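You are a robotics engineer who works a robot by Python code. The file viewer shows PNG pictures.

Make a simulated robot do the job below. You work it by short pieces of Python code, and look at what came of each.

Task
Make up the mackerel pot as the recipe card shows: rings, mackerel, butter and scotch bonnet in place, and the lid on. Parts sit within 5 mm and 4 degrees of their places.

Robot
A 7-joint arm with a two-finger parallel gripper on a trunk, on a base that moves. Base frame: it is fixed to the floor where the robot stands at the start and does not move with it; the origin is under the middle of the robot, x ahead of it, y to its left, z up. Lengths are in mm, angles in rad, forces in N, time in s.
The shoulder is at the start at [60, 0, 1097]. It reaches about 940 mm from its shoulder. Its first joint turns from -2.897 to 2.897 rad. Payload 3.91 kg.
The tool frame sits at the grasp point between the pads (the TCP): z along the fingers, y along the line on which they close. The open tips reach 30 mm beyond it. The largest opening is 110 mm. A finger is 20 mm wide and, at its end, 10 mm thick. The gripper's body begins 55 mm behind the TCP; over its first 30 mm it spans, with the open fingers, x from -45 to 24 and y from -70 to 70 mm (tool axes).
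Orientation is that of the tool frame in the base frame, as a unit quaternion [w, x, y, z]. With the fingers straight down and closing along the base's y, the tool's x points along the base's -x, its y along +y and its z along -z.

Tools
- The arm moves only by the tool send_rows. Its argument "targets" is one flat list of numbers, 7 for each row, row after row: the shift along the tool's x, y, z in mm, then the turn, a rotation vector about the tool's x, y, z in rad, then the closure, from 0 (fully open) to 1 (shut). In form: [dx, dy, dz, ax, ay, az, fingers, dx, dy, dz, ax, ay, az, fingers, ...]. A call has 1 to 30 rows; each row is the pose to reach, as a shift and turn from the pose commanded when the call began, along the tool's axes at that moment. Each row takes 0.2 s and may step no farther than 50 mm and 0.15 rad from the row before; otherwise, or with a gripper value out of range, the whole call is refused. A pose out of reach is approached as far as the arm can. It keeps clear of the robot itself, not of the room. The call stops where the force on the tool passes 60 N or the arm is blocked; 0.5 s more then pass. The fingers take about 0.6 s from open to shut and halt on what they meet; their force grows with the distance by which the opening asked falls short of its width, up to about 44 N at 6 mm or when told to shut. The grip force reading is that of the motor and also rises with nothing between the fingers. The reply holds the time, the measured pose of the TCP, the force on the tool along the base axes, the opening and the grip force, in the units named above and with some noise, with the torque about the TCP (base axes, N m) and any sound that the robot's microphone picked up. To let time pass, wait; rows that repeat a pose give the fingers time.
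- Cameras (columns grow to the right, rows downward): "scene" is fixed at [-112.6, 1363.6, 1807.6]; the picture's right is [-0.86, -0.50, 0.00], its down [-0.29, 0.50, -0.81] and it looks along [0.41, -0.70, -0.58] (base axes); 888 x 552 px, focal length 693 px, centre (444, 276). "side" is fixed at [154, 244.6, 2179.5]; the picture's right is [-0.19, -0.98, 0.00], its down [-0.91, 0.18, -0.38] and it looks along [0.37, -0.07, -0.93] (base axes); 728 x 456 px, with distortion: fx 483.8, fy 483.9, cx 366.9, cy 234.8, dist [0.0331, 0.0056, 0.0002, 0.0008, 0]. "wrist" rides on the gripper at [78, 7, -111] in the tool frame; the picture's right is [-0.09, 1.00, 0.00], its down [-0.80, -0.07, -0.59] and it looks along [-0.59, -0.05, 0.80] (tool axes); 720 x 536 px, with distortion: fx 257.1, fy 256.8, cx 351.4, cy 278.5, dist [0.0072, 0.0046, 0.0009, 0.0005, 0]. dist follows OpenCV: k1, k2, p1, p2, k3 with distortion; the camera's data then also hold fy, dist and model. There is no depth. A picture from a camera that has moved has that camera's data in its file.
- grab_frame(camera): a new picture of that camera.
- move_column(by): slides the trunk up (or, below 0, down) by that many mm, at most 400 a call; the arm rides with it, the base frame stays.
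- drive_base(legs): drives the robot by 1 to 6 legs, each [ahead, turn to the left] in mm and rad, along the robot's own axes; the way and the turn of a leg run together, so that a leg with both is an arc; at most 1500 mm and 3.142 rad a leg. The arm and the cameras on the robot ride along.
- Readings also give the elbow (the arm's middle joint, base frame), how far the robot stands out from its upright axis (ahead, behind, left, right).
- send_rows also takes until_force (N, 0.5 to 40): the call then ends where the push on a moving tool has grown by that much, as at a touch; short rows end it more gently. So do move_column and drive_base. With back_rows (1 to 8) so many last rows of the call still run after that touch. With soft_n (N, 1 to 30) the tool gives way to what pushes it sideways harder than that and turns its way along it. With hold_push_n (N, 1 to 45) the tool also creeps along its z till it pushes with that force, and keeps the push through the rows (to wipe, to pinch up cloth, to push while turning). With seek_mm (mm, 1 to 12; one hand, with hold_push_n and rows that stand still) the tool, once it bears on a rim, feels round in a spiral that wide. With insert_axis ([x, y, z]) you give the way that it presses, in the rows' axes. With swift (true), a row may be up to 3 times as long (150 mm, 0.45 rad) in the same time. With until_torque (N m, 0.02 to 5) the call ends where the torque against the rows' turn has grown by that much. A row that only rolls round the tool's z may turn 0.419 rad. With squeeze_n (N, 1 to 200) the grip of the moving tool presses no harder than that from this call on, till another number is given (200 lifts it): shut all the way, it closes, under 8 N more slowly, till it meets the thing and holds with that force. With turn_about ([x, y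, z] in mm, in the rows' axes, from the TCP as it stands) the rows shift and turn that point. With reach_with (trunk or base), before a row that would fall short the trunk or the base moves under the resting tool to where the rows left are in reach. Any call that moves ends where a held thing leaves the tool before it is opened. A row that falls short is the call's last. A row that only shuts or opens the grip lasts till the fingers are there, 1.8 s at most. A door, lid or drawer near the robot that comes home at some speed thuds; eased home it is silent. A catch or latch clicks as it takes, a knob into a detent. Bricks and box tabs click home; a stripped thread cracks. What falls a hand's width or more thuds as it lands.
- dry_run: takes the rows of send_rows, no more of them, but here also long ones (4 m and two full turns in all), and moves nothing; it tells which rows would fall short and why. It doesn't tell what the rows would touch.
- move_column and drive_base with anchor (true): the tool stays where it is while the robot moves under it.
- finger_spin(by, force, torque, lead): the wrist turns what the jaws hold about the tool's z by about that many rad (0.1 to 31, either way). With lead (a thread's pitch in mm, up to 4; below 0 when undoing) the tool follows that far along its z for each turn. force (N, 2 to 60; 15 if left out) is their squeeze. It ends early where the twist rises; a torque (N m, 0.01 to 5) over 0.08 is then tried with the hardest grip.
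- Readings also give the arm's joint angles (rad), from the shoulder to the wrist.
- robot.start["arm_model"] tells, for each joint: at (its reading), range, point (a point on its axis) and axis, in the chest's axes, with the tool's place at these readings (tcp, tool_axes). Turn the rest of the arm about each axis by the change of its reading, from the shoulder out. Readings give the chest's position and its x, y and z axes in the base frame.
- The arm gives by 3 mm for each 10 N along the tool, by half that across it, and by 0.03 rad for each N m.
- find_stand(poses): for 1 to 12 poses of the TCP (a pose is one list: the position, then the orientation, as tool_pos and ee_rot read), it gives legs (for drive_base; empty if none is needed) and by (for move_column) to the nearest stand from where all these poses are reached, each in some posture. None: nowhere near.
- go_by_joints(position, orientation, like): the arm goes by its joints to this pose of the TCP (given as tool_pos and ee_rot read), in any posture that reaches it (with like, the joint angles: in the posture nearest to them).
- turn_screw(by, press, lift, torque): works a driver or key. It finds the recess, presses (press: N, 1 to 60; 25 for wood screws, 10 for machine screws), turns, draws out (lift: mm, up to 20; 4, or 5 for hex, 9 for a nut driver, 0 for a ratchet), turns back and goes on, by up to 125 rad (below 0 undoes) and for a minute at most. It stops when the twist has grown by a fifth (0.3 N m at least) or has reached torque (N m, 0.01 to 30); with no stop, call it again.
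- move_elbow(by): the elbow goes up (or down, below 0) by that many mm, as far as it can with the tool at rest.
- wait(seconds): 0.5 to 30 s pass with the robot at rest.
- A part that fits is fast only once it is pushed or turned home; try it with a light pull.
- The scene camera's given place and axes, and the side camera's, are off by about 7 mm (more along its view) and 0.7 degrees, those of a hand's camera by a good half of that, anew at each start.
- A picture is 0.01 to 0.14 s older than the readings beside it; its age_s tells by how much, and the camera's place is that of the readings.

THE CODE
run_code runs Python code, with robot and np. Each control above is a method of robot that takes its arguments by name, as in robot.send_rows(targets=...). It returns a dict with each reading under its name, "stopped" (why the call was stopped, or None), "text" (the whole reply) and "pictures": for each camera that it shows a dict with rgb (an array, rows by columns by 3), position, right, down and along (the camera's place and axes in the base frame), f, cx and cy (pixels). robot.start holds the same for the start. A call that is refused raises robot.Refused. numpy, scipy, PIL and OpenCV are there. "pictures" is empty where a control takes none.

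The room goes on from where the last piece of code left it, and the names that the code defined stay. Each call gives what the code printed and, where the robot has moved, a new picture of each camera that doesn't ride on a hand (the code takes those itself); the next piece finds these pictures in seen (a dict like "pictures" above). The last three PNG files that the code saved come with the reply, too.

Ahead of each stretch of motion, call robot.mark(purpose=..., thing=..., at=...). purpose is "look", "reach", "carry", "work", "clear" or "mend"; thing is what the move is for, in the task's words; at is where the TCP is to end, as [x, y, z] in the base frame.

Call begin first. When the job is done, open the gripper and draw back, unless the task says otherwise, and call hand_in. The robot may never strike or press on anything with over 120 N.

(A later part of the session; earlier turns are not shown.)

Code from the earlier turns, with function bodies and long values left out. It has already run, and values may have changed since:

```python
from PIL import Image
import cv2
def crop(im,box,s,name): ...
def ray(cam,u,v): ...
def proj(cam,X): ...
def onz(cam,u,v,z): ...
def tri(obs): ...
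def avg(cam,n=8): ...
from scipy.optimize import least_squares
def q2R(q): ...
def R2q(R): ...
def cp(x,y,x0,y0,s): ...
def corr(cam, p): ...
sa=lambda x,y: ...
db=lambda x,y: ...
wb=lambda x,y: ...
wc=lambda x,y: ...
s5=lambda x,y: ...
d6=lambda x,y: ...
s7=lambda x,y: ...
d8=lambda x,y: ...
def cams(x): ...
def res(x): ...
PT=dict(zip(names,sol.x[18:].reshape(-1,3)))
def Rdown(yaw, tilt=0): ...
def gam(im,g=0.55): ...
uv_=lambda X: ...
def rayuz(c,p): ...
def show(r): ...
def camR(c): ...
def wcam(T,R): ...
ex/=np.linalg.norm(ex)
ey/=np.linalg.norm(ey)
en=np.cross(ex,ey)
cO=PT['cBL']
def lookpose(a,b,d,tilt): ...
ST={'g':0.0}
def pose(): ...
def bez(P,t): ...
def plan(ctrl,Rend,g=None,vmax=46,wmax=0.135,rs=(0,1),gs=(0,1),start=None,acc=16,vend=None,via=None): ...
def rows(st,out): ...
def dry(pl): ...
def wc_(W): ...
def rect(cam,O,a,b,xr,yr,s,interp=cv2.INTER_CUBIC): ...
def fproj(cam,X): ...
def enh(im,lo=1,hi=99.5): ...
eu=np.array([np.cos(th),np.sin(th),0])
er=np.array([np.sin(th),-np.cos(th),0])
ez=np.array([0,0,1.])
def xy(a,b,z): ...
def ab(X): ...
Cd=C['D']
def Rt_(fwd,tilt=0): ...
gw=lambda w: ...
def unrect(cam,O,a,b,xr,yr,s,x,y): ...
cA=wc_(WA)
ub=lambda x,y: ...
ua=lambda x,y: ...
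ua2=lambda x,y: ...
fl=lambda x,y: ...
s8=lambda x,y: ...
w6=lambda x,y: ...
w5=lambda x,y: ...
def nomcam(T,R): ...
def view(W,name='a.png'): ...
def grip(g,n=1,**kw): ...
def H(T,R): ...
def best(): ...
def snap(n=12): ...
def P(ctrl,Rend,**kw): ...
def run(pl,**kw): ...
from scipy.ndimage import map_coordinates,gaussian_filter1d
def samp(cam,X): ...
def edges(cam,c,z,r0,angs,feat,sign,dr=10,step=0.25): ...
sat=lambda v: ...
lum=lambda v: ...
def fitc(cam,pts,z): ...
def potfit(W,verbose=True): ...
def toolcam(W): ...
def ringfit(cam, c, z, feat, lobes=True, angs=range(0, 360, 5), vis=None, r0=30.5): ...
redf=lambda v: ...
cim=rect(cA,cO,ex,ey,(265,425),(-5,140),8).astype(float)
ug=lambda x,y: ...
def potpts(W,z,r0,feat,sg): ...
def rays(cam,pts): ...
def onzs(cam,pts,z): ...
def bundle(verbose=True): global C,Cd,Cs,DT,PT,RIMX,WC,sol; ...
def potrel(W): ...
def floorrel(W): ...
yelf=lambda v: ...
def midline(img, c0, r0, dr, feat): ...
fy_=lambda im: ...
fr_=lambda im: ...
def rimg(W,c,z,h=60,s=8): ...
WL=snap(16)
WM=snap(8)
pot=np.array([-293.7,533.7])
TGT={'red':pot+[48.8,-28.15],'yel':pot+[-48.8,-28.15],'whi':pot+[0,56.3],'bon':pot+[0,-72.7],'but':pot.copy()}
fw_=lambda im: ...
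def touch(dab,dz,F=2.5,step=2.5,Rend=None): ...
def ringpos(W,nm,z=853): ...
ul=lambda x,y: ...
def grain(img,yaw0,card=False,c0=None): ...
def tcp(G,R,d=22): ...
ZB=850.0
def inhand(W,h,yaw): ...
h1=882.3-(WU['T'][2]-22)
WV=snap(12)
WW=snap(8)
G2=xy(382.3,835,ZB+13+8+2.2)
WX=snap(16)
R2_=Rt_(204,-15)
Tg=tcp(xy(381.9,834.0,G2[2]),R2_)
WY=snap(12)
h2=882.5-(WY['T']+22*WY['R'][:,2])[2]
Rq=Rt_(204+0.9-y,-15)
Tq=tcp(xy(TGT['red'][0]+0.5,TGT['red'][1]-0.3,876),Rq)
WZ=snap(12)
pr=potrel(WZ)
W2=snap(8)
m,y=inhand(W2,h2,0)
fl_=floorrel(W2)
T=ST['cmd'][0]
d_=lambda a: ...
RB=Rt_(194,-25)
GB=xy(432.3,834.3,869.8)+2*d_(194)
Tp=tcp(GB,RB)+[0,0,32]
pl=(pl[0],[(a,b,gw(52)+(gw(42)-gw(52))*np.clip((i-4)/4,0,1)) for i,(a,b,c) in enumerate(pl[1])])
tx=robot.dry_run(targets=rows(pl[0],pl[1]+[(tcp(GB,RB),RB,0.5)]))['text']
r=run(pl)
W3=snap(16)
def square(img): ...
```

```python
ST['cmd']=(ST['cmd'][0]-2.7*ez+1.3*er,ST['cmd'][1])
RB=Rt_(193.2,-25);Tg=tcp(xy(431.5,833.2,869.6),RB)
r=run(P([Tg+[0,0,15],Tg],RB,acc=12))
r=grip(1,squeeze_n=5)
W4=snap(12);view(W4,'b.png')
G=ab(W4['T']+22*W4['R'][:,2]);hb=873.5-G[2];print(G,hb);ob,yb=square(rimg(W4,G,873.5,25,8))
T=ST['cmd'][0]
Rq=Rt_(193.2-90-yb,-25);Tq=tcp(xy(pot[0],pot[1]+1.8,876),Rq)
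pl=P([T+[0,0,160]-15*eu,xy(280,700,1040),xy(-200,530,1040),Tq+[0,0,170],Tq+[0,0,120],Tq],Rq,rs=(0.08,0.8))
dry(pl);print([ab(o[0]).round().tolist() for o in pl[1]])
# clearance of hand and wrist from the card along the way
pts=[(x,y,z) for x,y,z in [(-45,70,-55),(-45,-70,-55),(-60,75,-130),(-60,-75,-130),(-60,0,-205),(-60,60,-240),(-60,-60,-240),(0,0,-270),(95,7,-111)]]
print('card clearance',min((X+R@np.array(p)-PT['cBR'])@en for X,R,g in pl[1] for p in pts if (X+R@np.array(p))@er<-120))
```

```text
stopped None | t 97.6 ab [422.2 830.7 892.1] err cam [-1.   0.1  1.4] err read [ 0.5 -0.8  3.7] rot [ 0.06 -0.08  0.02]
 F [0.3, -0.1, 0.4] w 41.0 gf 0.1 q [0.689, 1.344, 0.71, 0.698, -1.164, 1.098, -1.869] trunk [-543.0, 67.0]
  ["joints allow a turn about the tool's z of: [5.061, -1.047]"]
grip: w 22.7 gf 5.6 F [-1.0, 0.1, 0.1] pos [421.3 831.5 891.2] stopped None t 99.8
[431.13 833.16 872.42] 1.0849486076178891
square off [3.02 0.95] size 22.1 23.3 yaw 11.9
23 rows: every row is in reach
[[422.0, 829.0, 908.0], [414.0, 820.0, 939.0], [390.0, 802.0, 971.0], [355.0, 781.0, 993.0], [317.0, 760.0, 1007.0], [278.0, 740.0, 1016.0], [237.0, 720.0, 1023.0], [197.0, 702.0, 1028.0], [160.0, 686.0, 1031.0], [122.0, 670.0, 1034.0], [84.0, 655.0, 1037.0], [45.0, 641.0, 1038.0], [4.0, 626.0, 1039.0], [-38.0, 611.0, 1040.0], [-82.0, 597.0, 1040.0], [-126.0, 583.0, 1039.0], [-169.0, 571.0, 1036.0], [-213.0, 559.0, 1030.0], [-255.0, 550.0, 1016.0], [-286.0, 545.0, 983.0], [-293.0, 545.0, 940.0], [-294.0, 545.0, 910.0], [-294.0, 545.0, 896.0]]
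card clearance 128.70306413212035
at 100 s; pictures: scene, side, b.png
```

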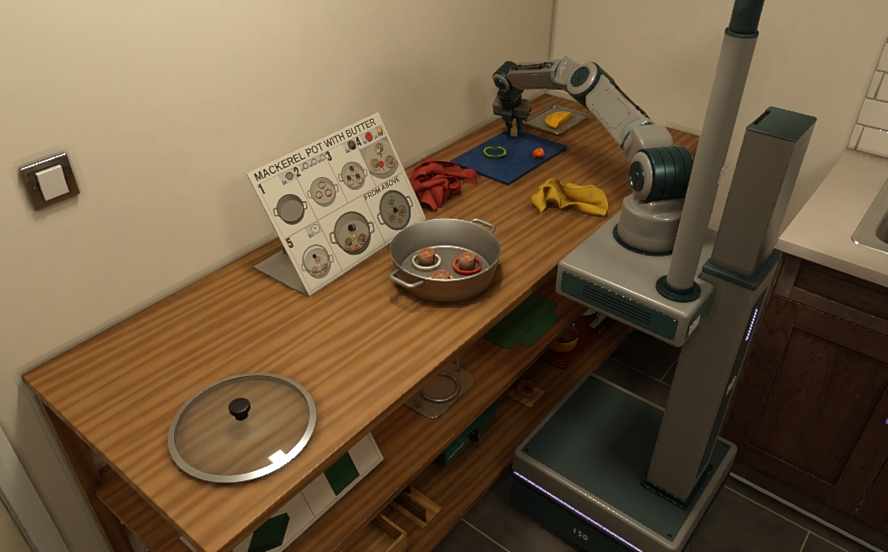

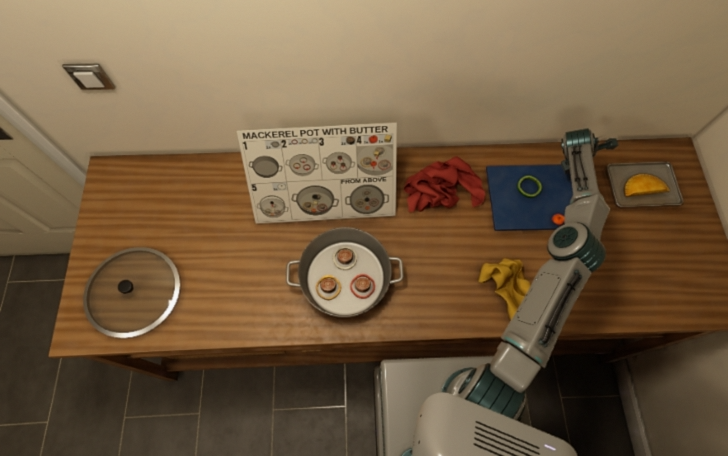

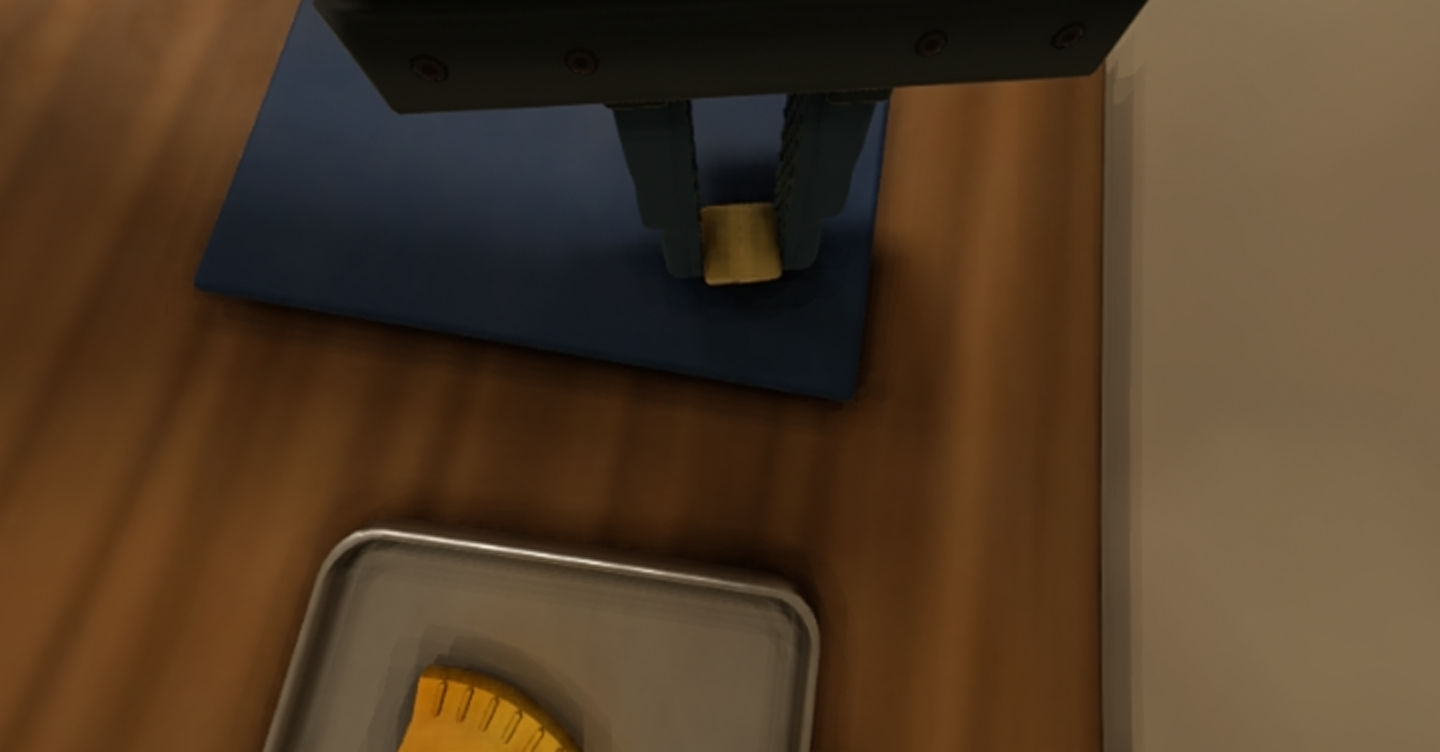

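```python
Rq=Rt_(90.4,-25);Tq=tcp(xy(pot[0],pot[1]+2.5,875),Rq)
pl=P([T+[0,0,160]-15*eu,xy(280,700,1040),xy(-200,530,1040),Tq+[0,0,170],Tq+[0,0,120],Tq],Rq,rs=(0.08,0.8),acc=13)
robot.mark(purpose='carry',thing='butter',at=(Tq-[0,0,11]).tolist())
r=run(pl)
W5=snap(12);view(W5)
G=ab(W5['T']+22*W5['R'][:,2]);ob,yb=square(rimg(W5,G,G[2]+hb,25,8));fl_=floorrel(W5);print(G,'rel',G[:2]+ob-fl_[:2])
Image.fromarray(gam(rect(wc_(W5),876*ez,er,eu,(pot[0]-130,pot[0]+130),(pot[1]-130,pot[1]+130),4),.8)).save('c.png')
```

```text
stopped None | t 105.0 ab [-293.2  545.   896.8] err cam [ 1.  -0.8  1.3] err read [ 0.2 -0.3  2.5] rot [-0.17 -0.18 -0.03]
 F [-0.6, 0.6, -0.5] w 22.6 gf 5.4 q [-0.147, 0.923, 0.658, 1.667, -0.286, 1.058, 0.859] trunk [-543.0, 67.0]
  ["joints allow a turn about the tool's z of: [3.142, -4.538]"]
square off [-0.36 -2.89] size 23.3 22.4 yaw 1.8
floor in this view [-292.11  533.47  846.69] 79 0.09
[-293.06  535.72  876.83] rel [-1.31 -0.63]
at 105 s; pictures: scene, side, a.png, c.png
```

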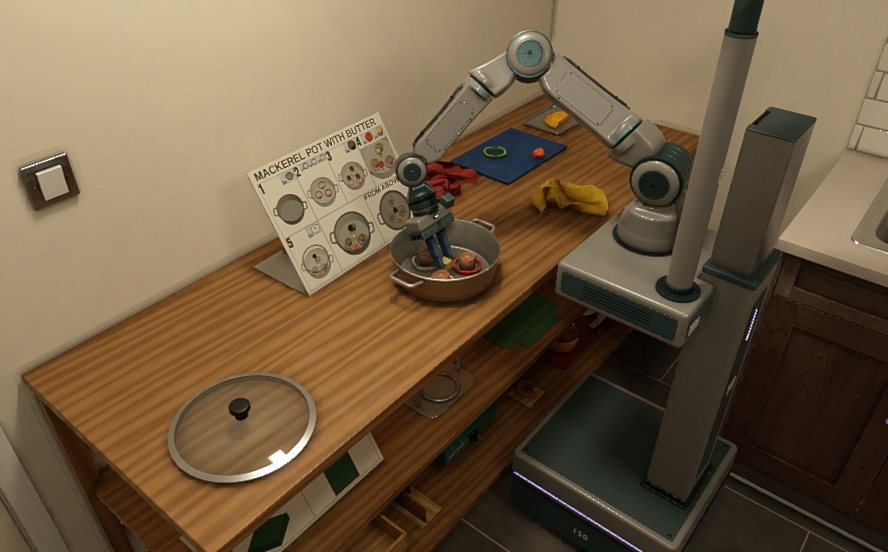

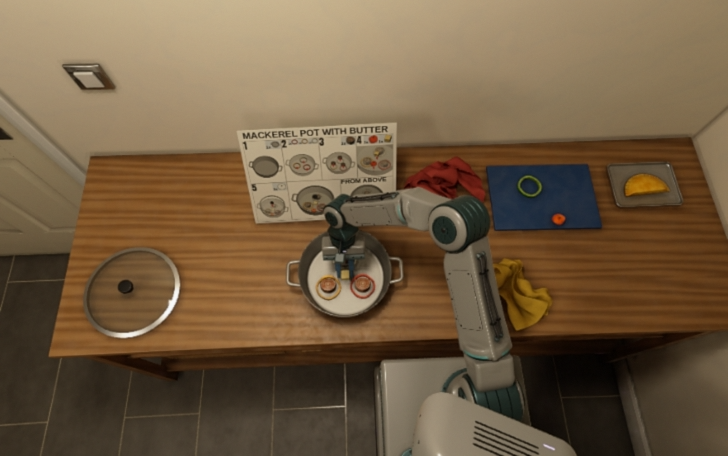

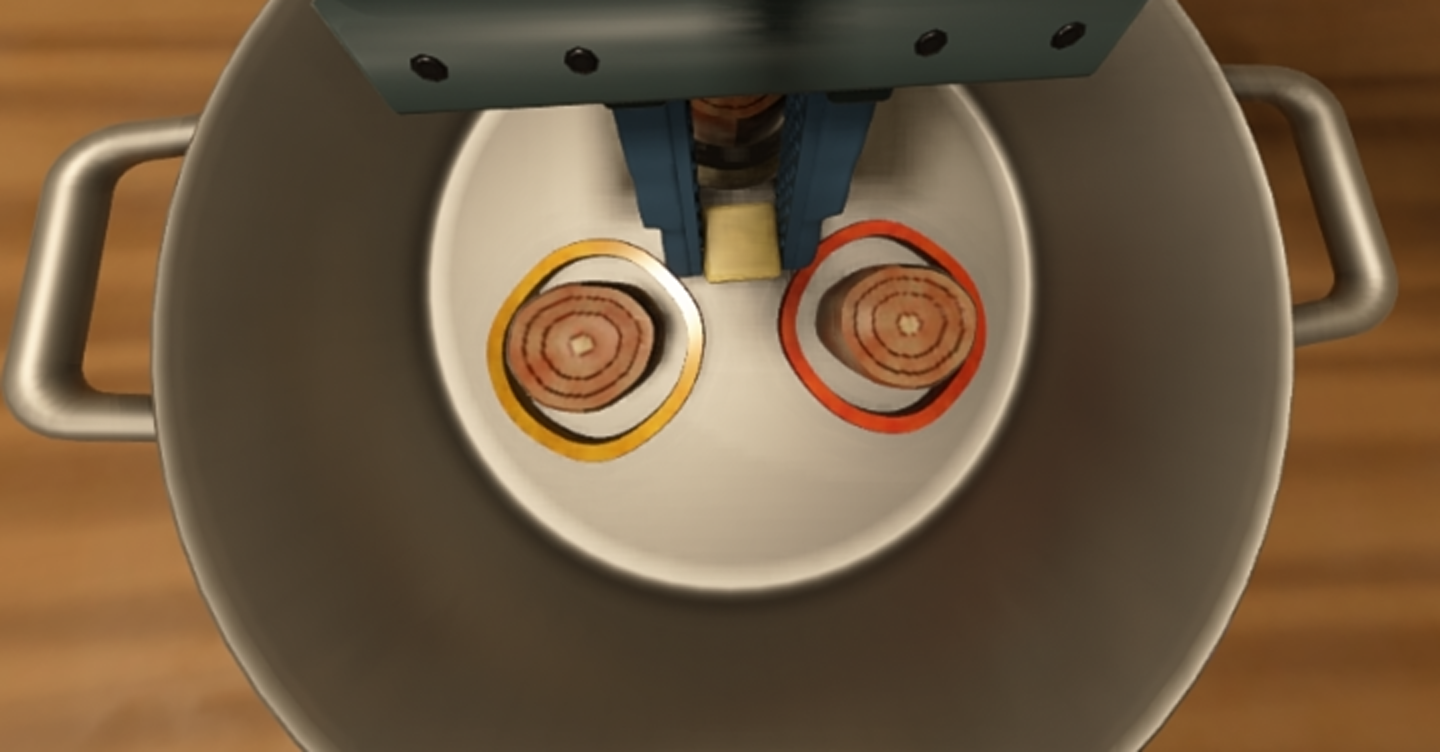

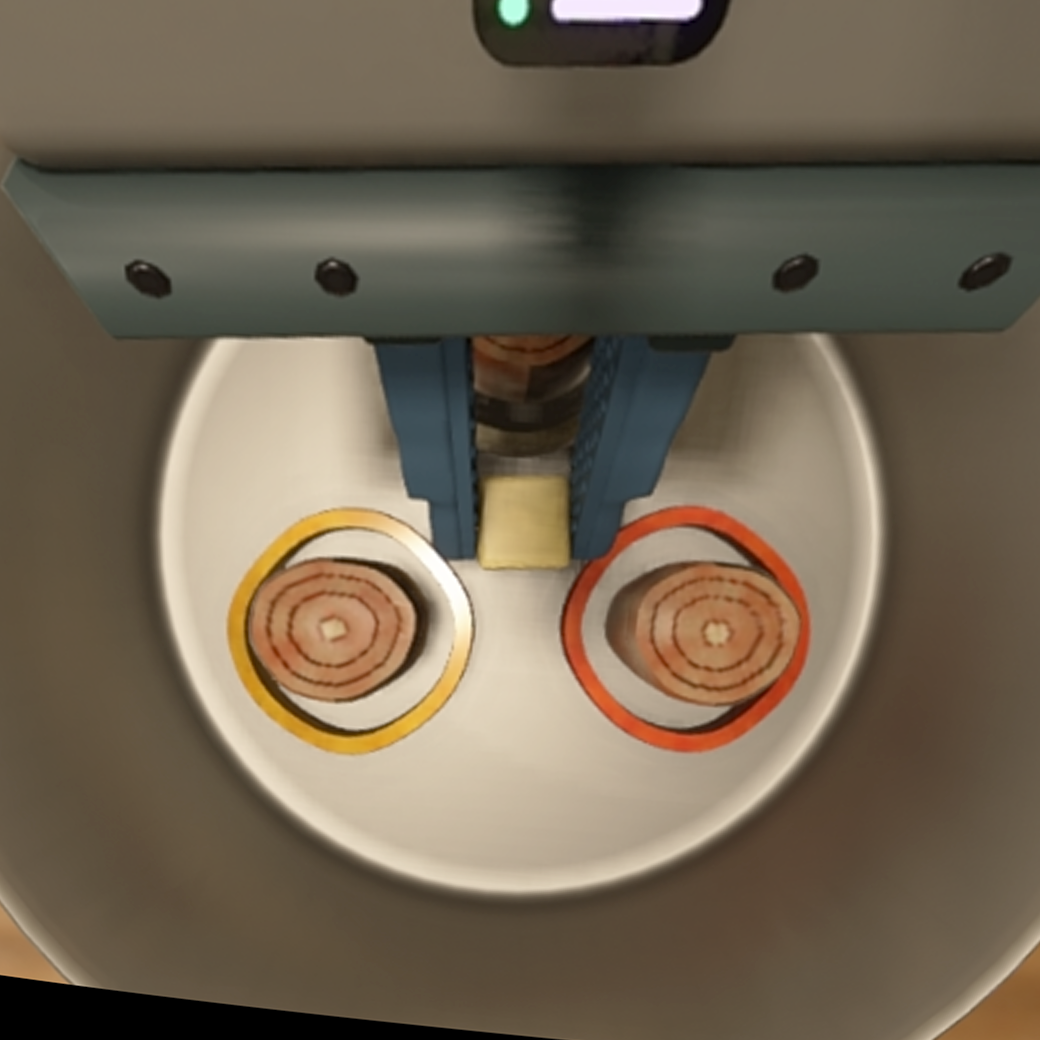

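```python
Image.fromarray(rect(wc_(W5),904*ez,er,eu,(pot[0]-175,pot[0]+175),(pot[1]-70,pot[1]+70),4)).save('c.png')
r=touch((1.3,0.3),19,F=1.8,step=2.0,Rend=Rt_(90.0,-25))
W6=snap(12);view(W6)
G=ab(W6['T']+22*W6['R'][:,2]);ob,yb=square(rimg(W6,G,G[2]+hb,25,8));fl_=floorrel(W6);print(G,'rel',G[:2]+ob-fl_[:2])
for nm in ('yel','red'):
    y,off,sz=grain(enh(rimg(W6,TGT[nm],875.5,30,8)),0);print(nm,'fish',TGT[nm]+off-fl_[:2])
```

```text
stopped stopped in row 10: the force on the tool changed by as much as was asked; the commanded pose now lies on the row's line, as far along as the tool got | t 108.0 ab [-292.5  546.3  878.4] err cam [0.5 0.6 2.4] err read [-0.5  0.4  2.5] rot [-0.27 -0.19 -0.09]
 F [-0.1, 0.0, 0.8] w 22.6 gf 5.1 q [-0.155, 0.955, 0.639, 1.662, -0.295, 1.028, 0.859] trunk [-543.0, 67.0]
  ["joints allow a turn about the tool's z of: [3.142, -4.538]", "stopped in row 10: the force on the tool changed by as much as was asked; the commanded pose now lies on the row's line, as far along as the tool got"]
square off [-0.   -2.48] size 23.8 22.9 yaw 1.2
floor in this view [-291.76  533.53  845.95] 76 0.08
[-292.38  537.07  858.39] rel [-0.62  1.07]
yaw 1.7 off [2.2 1.2] size [129.7  87. ] 0.84 230
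yel fish [-48.58 -26.78]
yaw -0.0 off [0.4 0.2] size [129.2  86.3] 0.85 239
red fish [ 47.21 -27.73]
at 108 s; pictures: scene, side, c.png, a.png
```

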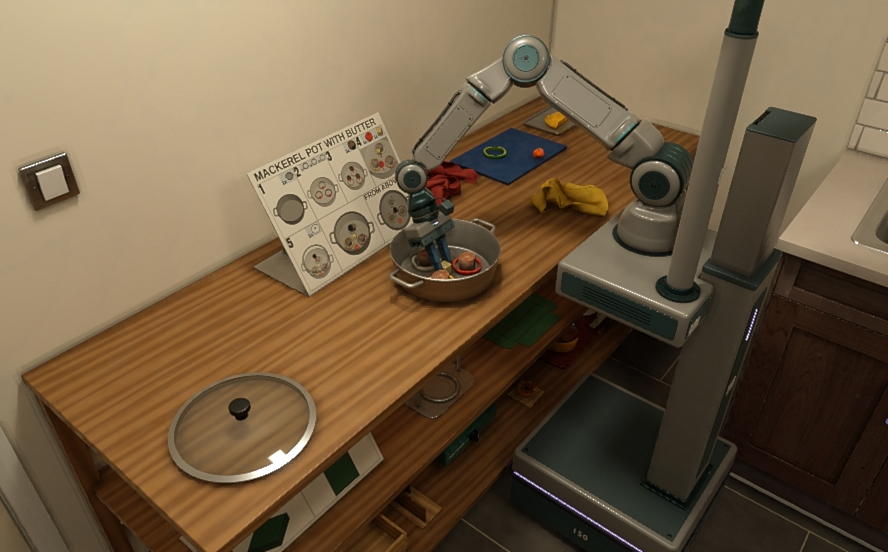

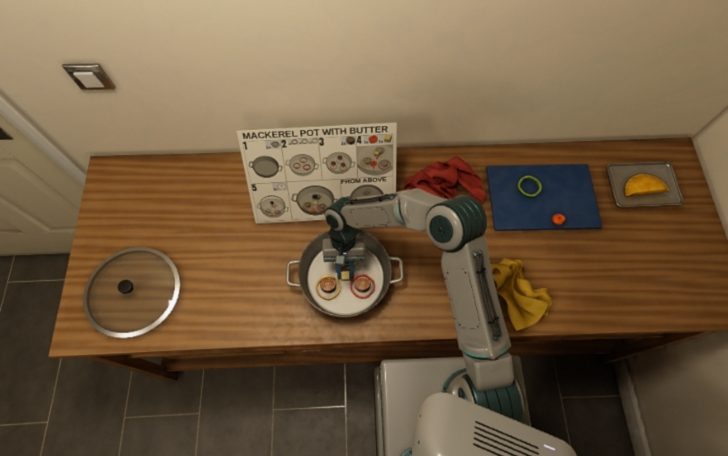

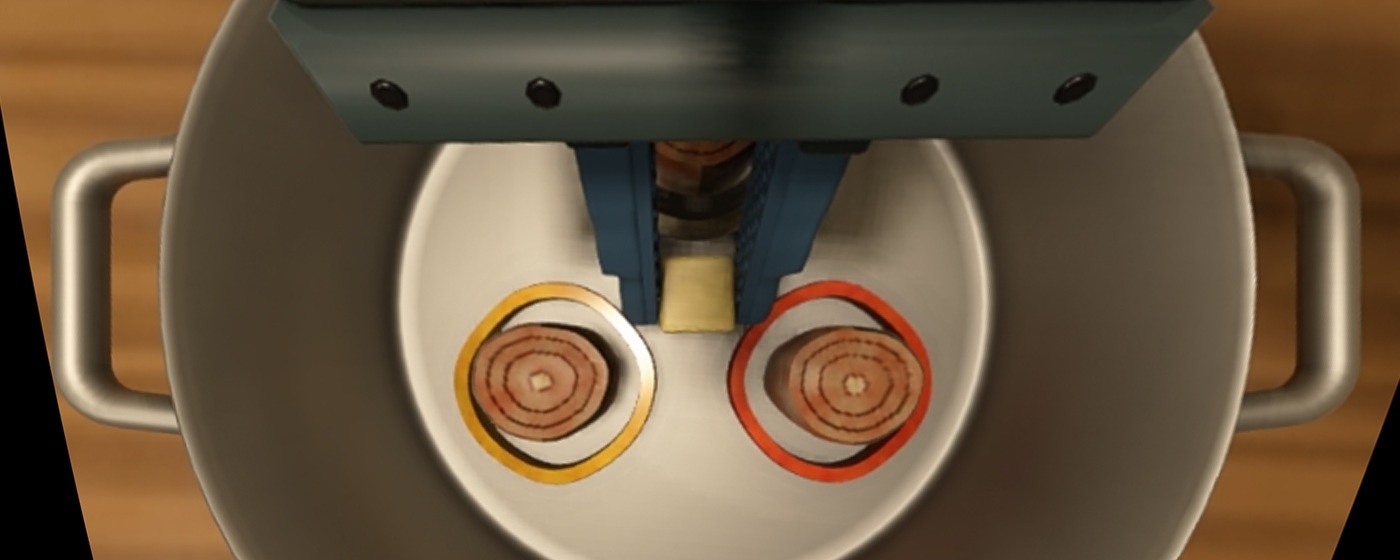

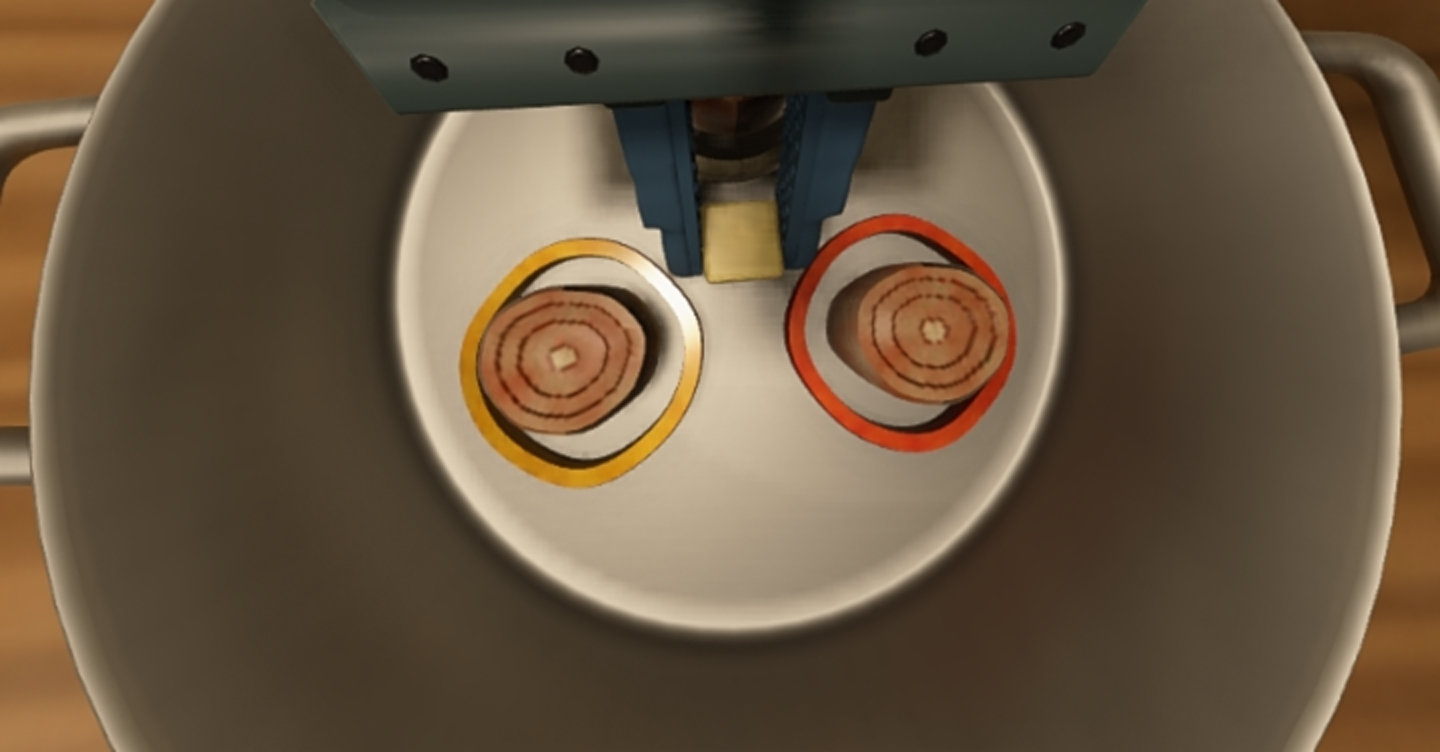

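```python
for W in (W5,W6): print(ringpos(W,'yel')-floorrel(W)[:2],ringpos(W,'red')-floorrel(W)[:2])
cL,cM=wc_(WL),wc_(WM)
for cc,k in((cL,'WL'),(cM,'WM')): cc['position']=cc['position']+DT[k]
def cimg(c0,k=0.3105*12):
    M=np.float32([[k,0,360-k*c0[0]],[0,k,360-k*c0[1]]]);return cv2.warpAffine(cim,M,(720,720),flags=cv2.INTER_CUBIC).clip(0,255).astype(np.uint8)
tl=[rect(cc,866*ez,er,eu,(341-30,341+30),(687-30,687+30),12) for cc in(cL,cM)]
cV=wc_(WV)
tl+=[enh(cimg((601,868))),enh(rect(cV,cO,ex,ey,(340.1-9.66,340.1+9.66),(31.5-9.66,31.5+9.66),37.26)[:720,:720])]
Image.fromarray(np.vstack([np.hstack([t[:720,:720] for t in tl[:2]]),np.hstack([t[:720,:720] for t in tl[2:]])])).save('a.png')
Image.fromarray(np.hstack([enh(rect(cA,cO,ex,ey,(170,195),(20,45),24)),enh(rect(cA,cO,ex,ey,(348,373),(166,191),24))])).save('b.png')
```

```text
r 255.0 c [ 7.5 -9.5] h2 [-1.1 -1.1] h3 [-1. -2.] h4 5.6 phase -2.7
floor in this view [-292.11  533.47  846.69] 79 0.09
r 257.0 c [ 5.2 -5.8] h2 [1.9 0.7] h3 [ 0.6 -0.9] h4 7.5 phase 0.2
floor in this view [-292.11  533.47  846.69] 79 0.09
[-49.46 -29.11] [ 47.86 -28.64]
r 254.1 c [11. -8.] h2 [-0.8 -0.8] h3 [-1.1 -1.5] h4 5.4 phase -2.7
floor in this view [-291.76  533.53  845.95] 76 0.08
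r 257.2 c [ 6.4 -3.9] h2 [ 2.9 -0.3] h3 [ 1.7 -0.9] h4 7.1 phase -0.1
floor in this view [-291.76  533.53  845.95] 76 0.08
[-49.37 -28.97] [ 47.66 -28.47]
at 108 s; pictures: a.png, b.png
```

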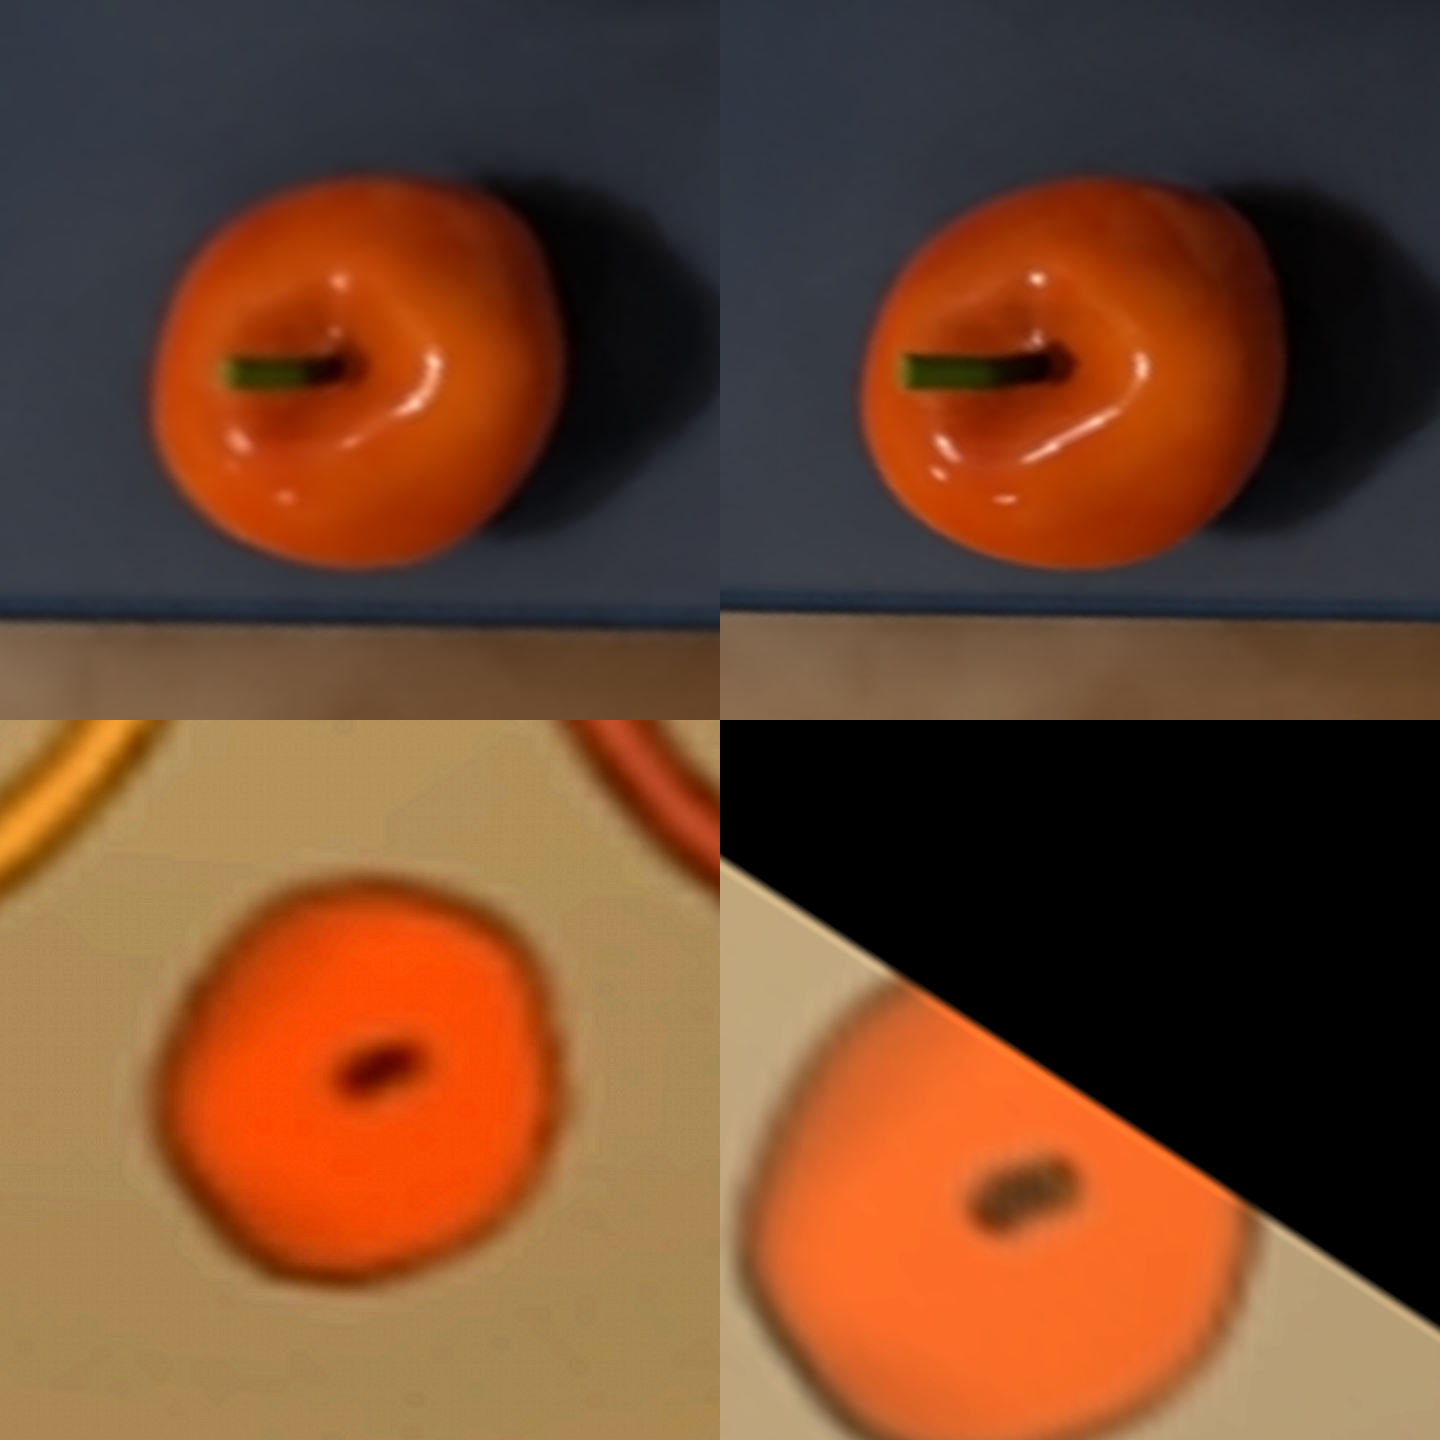

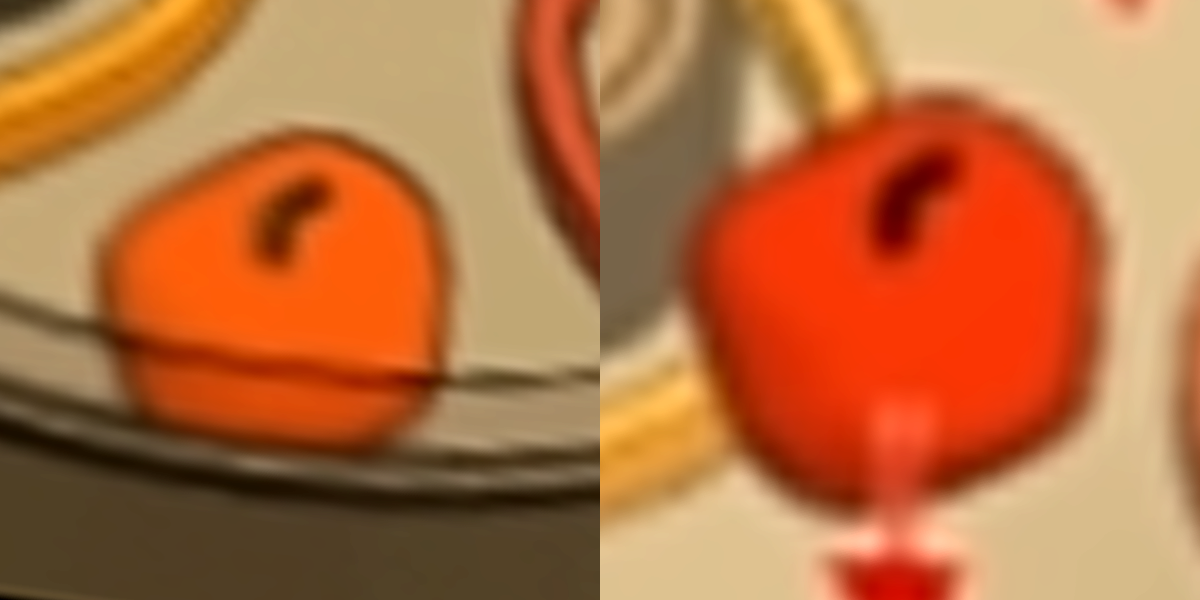

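```python
ST['cmd']=(ST['cmd'][0]+1.0*ez,ST['cmd'][1])
T=ST['cmd'][0]
RN=Rt_(66,0);GN=xy(342.5,686.3,ZB+0.5+6+8)
Tp=tcp(GN,RN)+[0,0,48]
pl=P([T+[0,0,120],T+[0,0,175],xy(-50,560,1020),xy(310,675,1010),Tp],RN,rs=(0.15,0.92))
pl=(pl[0],[(a,b,gw(27.5)+(gw(52)-gw(27.5))*np.clip((i-2)/5,0,1)) for i,(a,b,c) in enumerate(pl[1])])
tx=robot.dry_run(targets=rows(pl[0],pl[1]+[(tcp(GN,RN),RN,0.5)]))['text'];print(tx)
assert tx.startswith('every')
robot.mark(purpose='clear',thing='butter',at=(T+[0,0,100]).tolist())
r=grip(gw(27.5))
W7=snap(8);view(W7,'c.png');square(rimg(W7,pot,866,25,8));floorrel(W7)
assert r['gripper_width']>25
robot.mark(purpose='reach',thing='scotch bonnet',at=tcp(GN,RN).tolist())
r=run(pl)
W8=snap(16);view(W8)
Image.fromarray(rect(wc_(W8),866*ez,er,eu,(341-30,341+30),(687-30,687+30),12)).save('b.png');print(ab(wc_(W8)['position']))
```

```text
every row is in reach
grip: w 28.4 gf 0.0 F [-0.1, 0.0, -0.1] pos [-293.4  545.3  880.3] stopped None t 109.2
square off [0.69 0.5 ] size 23.2 22.4 yaw 0.0
floor in this view [-292.14  533.65  847.35] 76 0.08
stopped None | t 113.5 ab [342.7 685.3 935.8] err cam [-0.8 -1.5  1.4] err read [ 1.2 -0.6  1.3] rot [-0.04  0.13 -0.03]
 F [0.0, 1.1, 0.5] w 52.1 gf 0.1 q [0.822, 0.869, 0.405, 1.401, -0.384, 0.948, 0.099] trunk [-543.0, 67.0]
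  ["joints allow a turn about the tool's z of: [3.665, -3.491]"]
[ 301.28  614.56 1046.22]
at 113 s; pictures: scene, side, c.png, a.png, b.png
```

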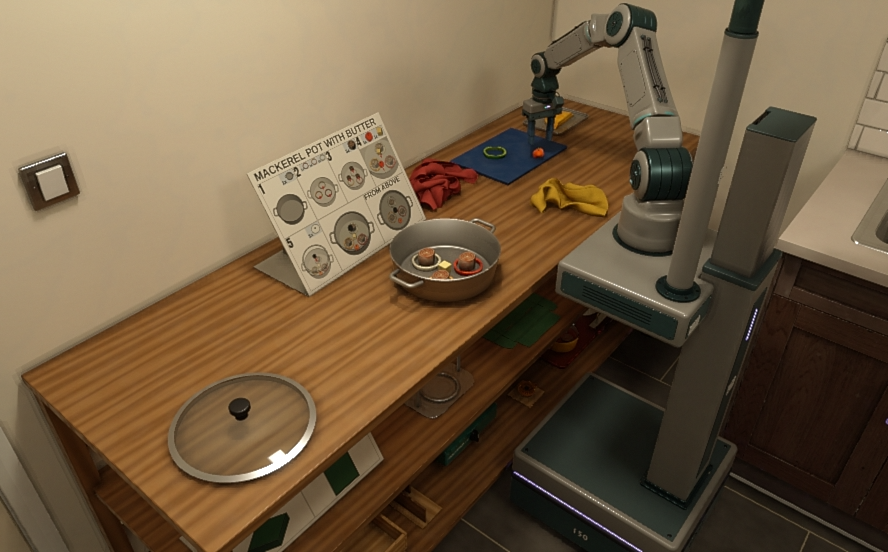

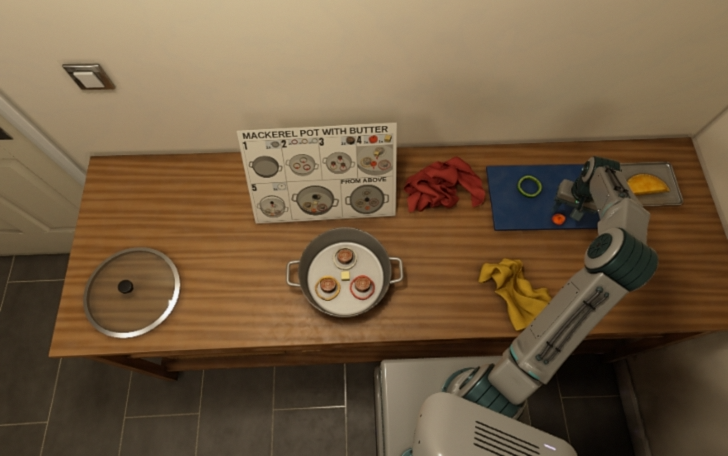

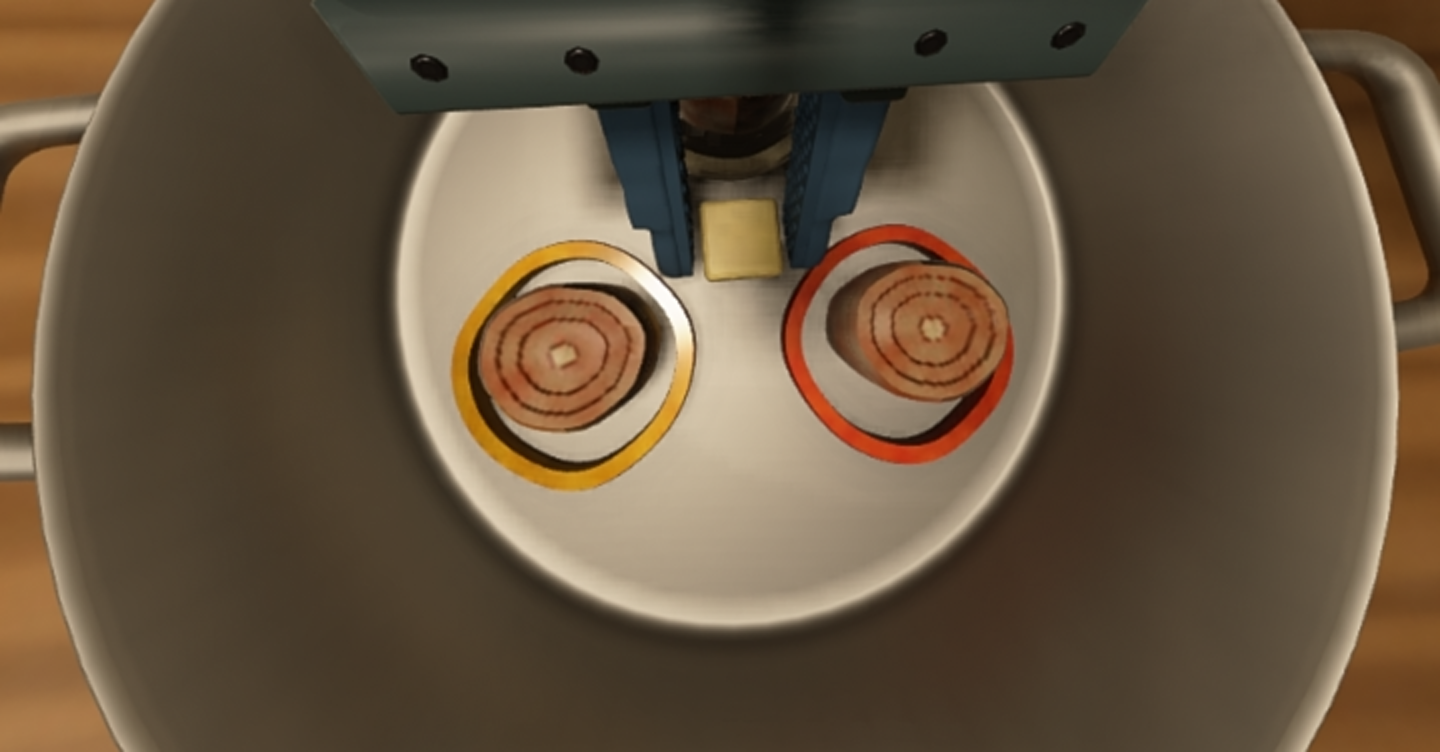

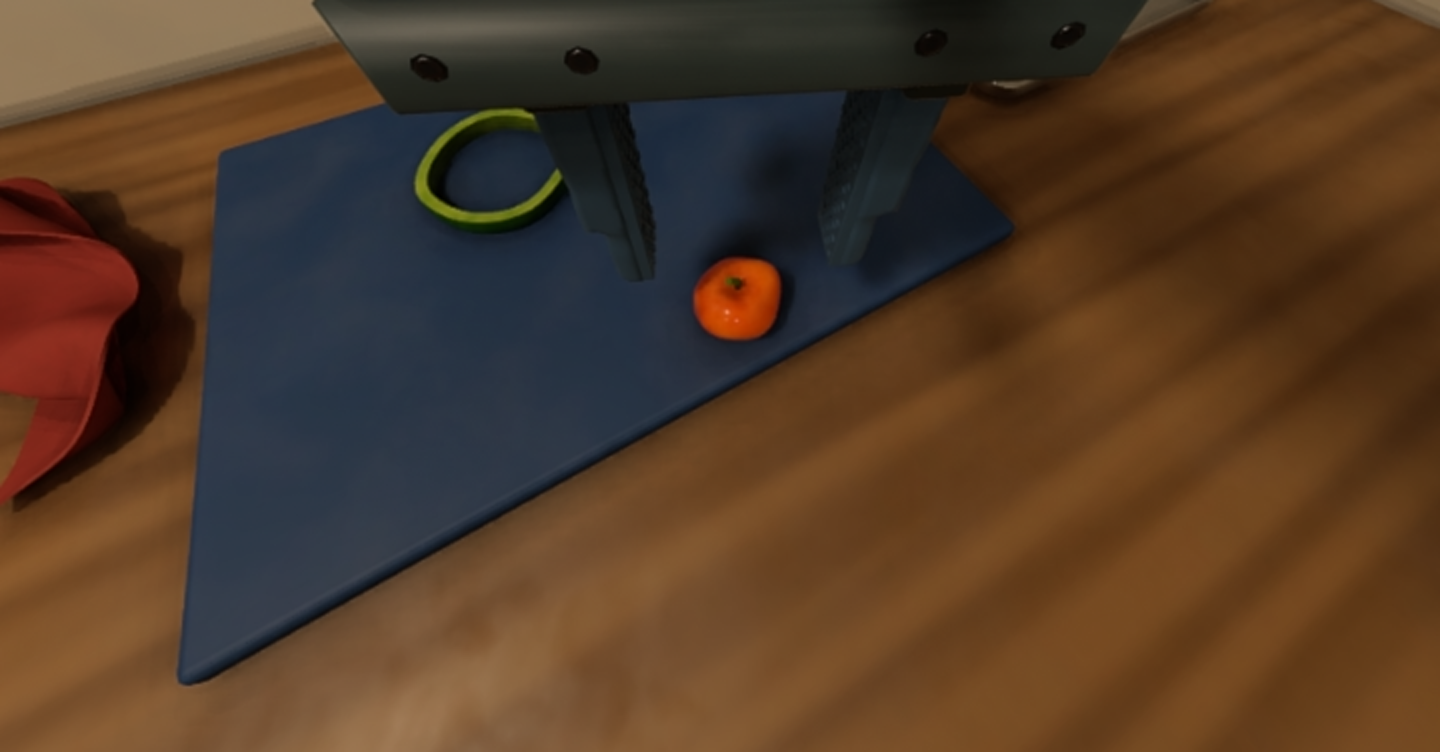

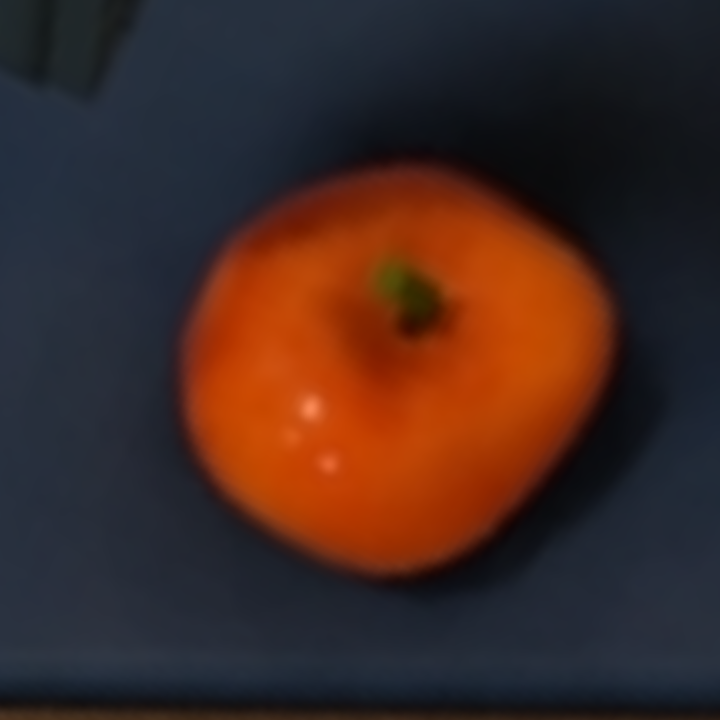

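```python
def ringedge(W,nm,c0,z=852.8,excl=()):
    # fit the four-lobed outline to the top face's visible edges, by colour saturation
    img=rimg(W,c0,z).astype(float);nad=(ab(wc_(W)['position'])[:2]-c0)*8
    F=cv2.GaussianBlur((img.max(2)-img[...,2]),(0,0),1.5);Q=[]
    for a in range(0,360,3):
        if any(lo<=a<=hi for lo,hi in excl): continue
        d=np.array([np.cos(np.radians(a)),np.sin(np.radians(a))]);rr=np.arange(245,325,.5)
        v=map_coordinates(F,[480-rr*d[1],480+rr*d[0]],order=1);g=gaussian_filter1d(v,3,order=1);i=g.argmin()
        if g[i]<-1.5 and (275*d-nad)@d>-60: Q.append(rr[i]*d)
    Q=np.array(Q)
    def rs(x):
        d=Q-x[:2];return np.linalg.norm(d,axis=1)-x[2]*(1+0.022*np.cos(4*(np.arctan2(d[:,1],d[:,0])-np.radians(x[3]))))
    s=least_squares(rs,[0,0,275,0],loss='cauchy',f_scale=1.0)
    return c0+s.x[:2]/8,s.x[3].round(1),(s.x[2]/8).round(1),len(Q),np.median(abs(s.fun)).round(2)
for W,n in ((W5,'W5'),(W6,'W6'),(W7,'W7')):
    f=floorrel(W)[:2]
    for nm,ex_ in (('yel',[(0,80)]),('red',[(0,45),(345,360)])):
        o=ringedge(W,nm,TGT[nm],excl=ex_);print(n,nm,o[0]-f,'err',o[0]-f-(TGT[nm]-pot),o[1:])
D8=avg('side',24)
Image.fromarray(rect(dict(Cd,rgb=D8['rgb']),850*ez,er,eu,(pot[0]-130,pot[0]+130),(pot[1]-130,pot[1]+130),4)).save('a.png')
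Image.fromarray(np.vstack([rect(wc_(W),852.8*ez,er,eu,(pot[0]-100,pot[0]+100),(pot[1]-75,pot[1]+20),7) for W in (W6,W7)])).save('b.png')
```

```text
floor in this view [-292.11  533.47  846.69] 79 0.09
W5 yel [-49.32 -29.09] err [-0.52 -0.94] (np.float64(0.1), np.float64(34.4), 92, np.float64(0.99))
W5 red [ 47.73 -28.67] err [-1.07 -0.52] (np.float64(-0.2), np.float64(34.5), 70, np.float64(0.91))
floor in this view [-291.76  533.53  845.95] 76 0.08
W6 yel [-49.27 -28.99] err [-0.47 -0.84] (np.float64(0.8), np.float64(34.2), 93, np.float64(1.05))
W6 red [ 47.48 -28.5 ] err [-1.32 -0.35] (np.float64(-0.7), np.float64(34.4), 70, np.float64(1.07))
floor in this view [-292.14  533.65  847.35] 76 0.08
W7 yel [-51.93 -30.43] err [-3.13 -2.28] (np.float64(1.2), np.float64(34.6), 93, np.float64(1.04))
W7 red [ 46.67 -32.3 ] err [-2.13 -4.15] (np.float64(-6.0), np.float64(34.7), 70, np.float64(0.99))
at 113 s; pictures: a.png, b.png
```

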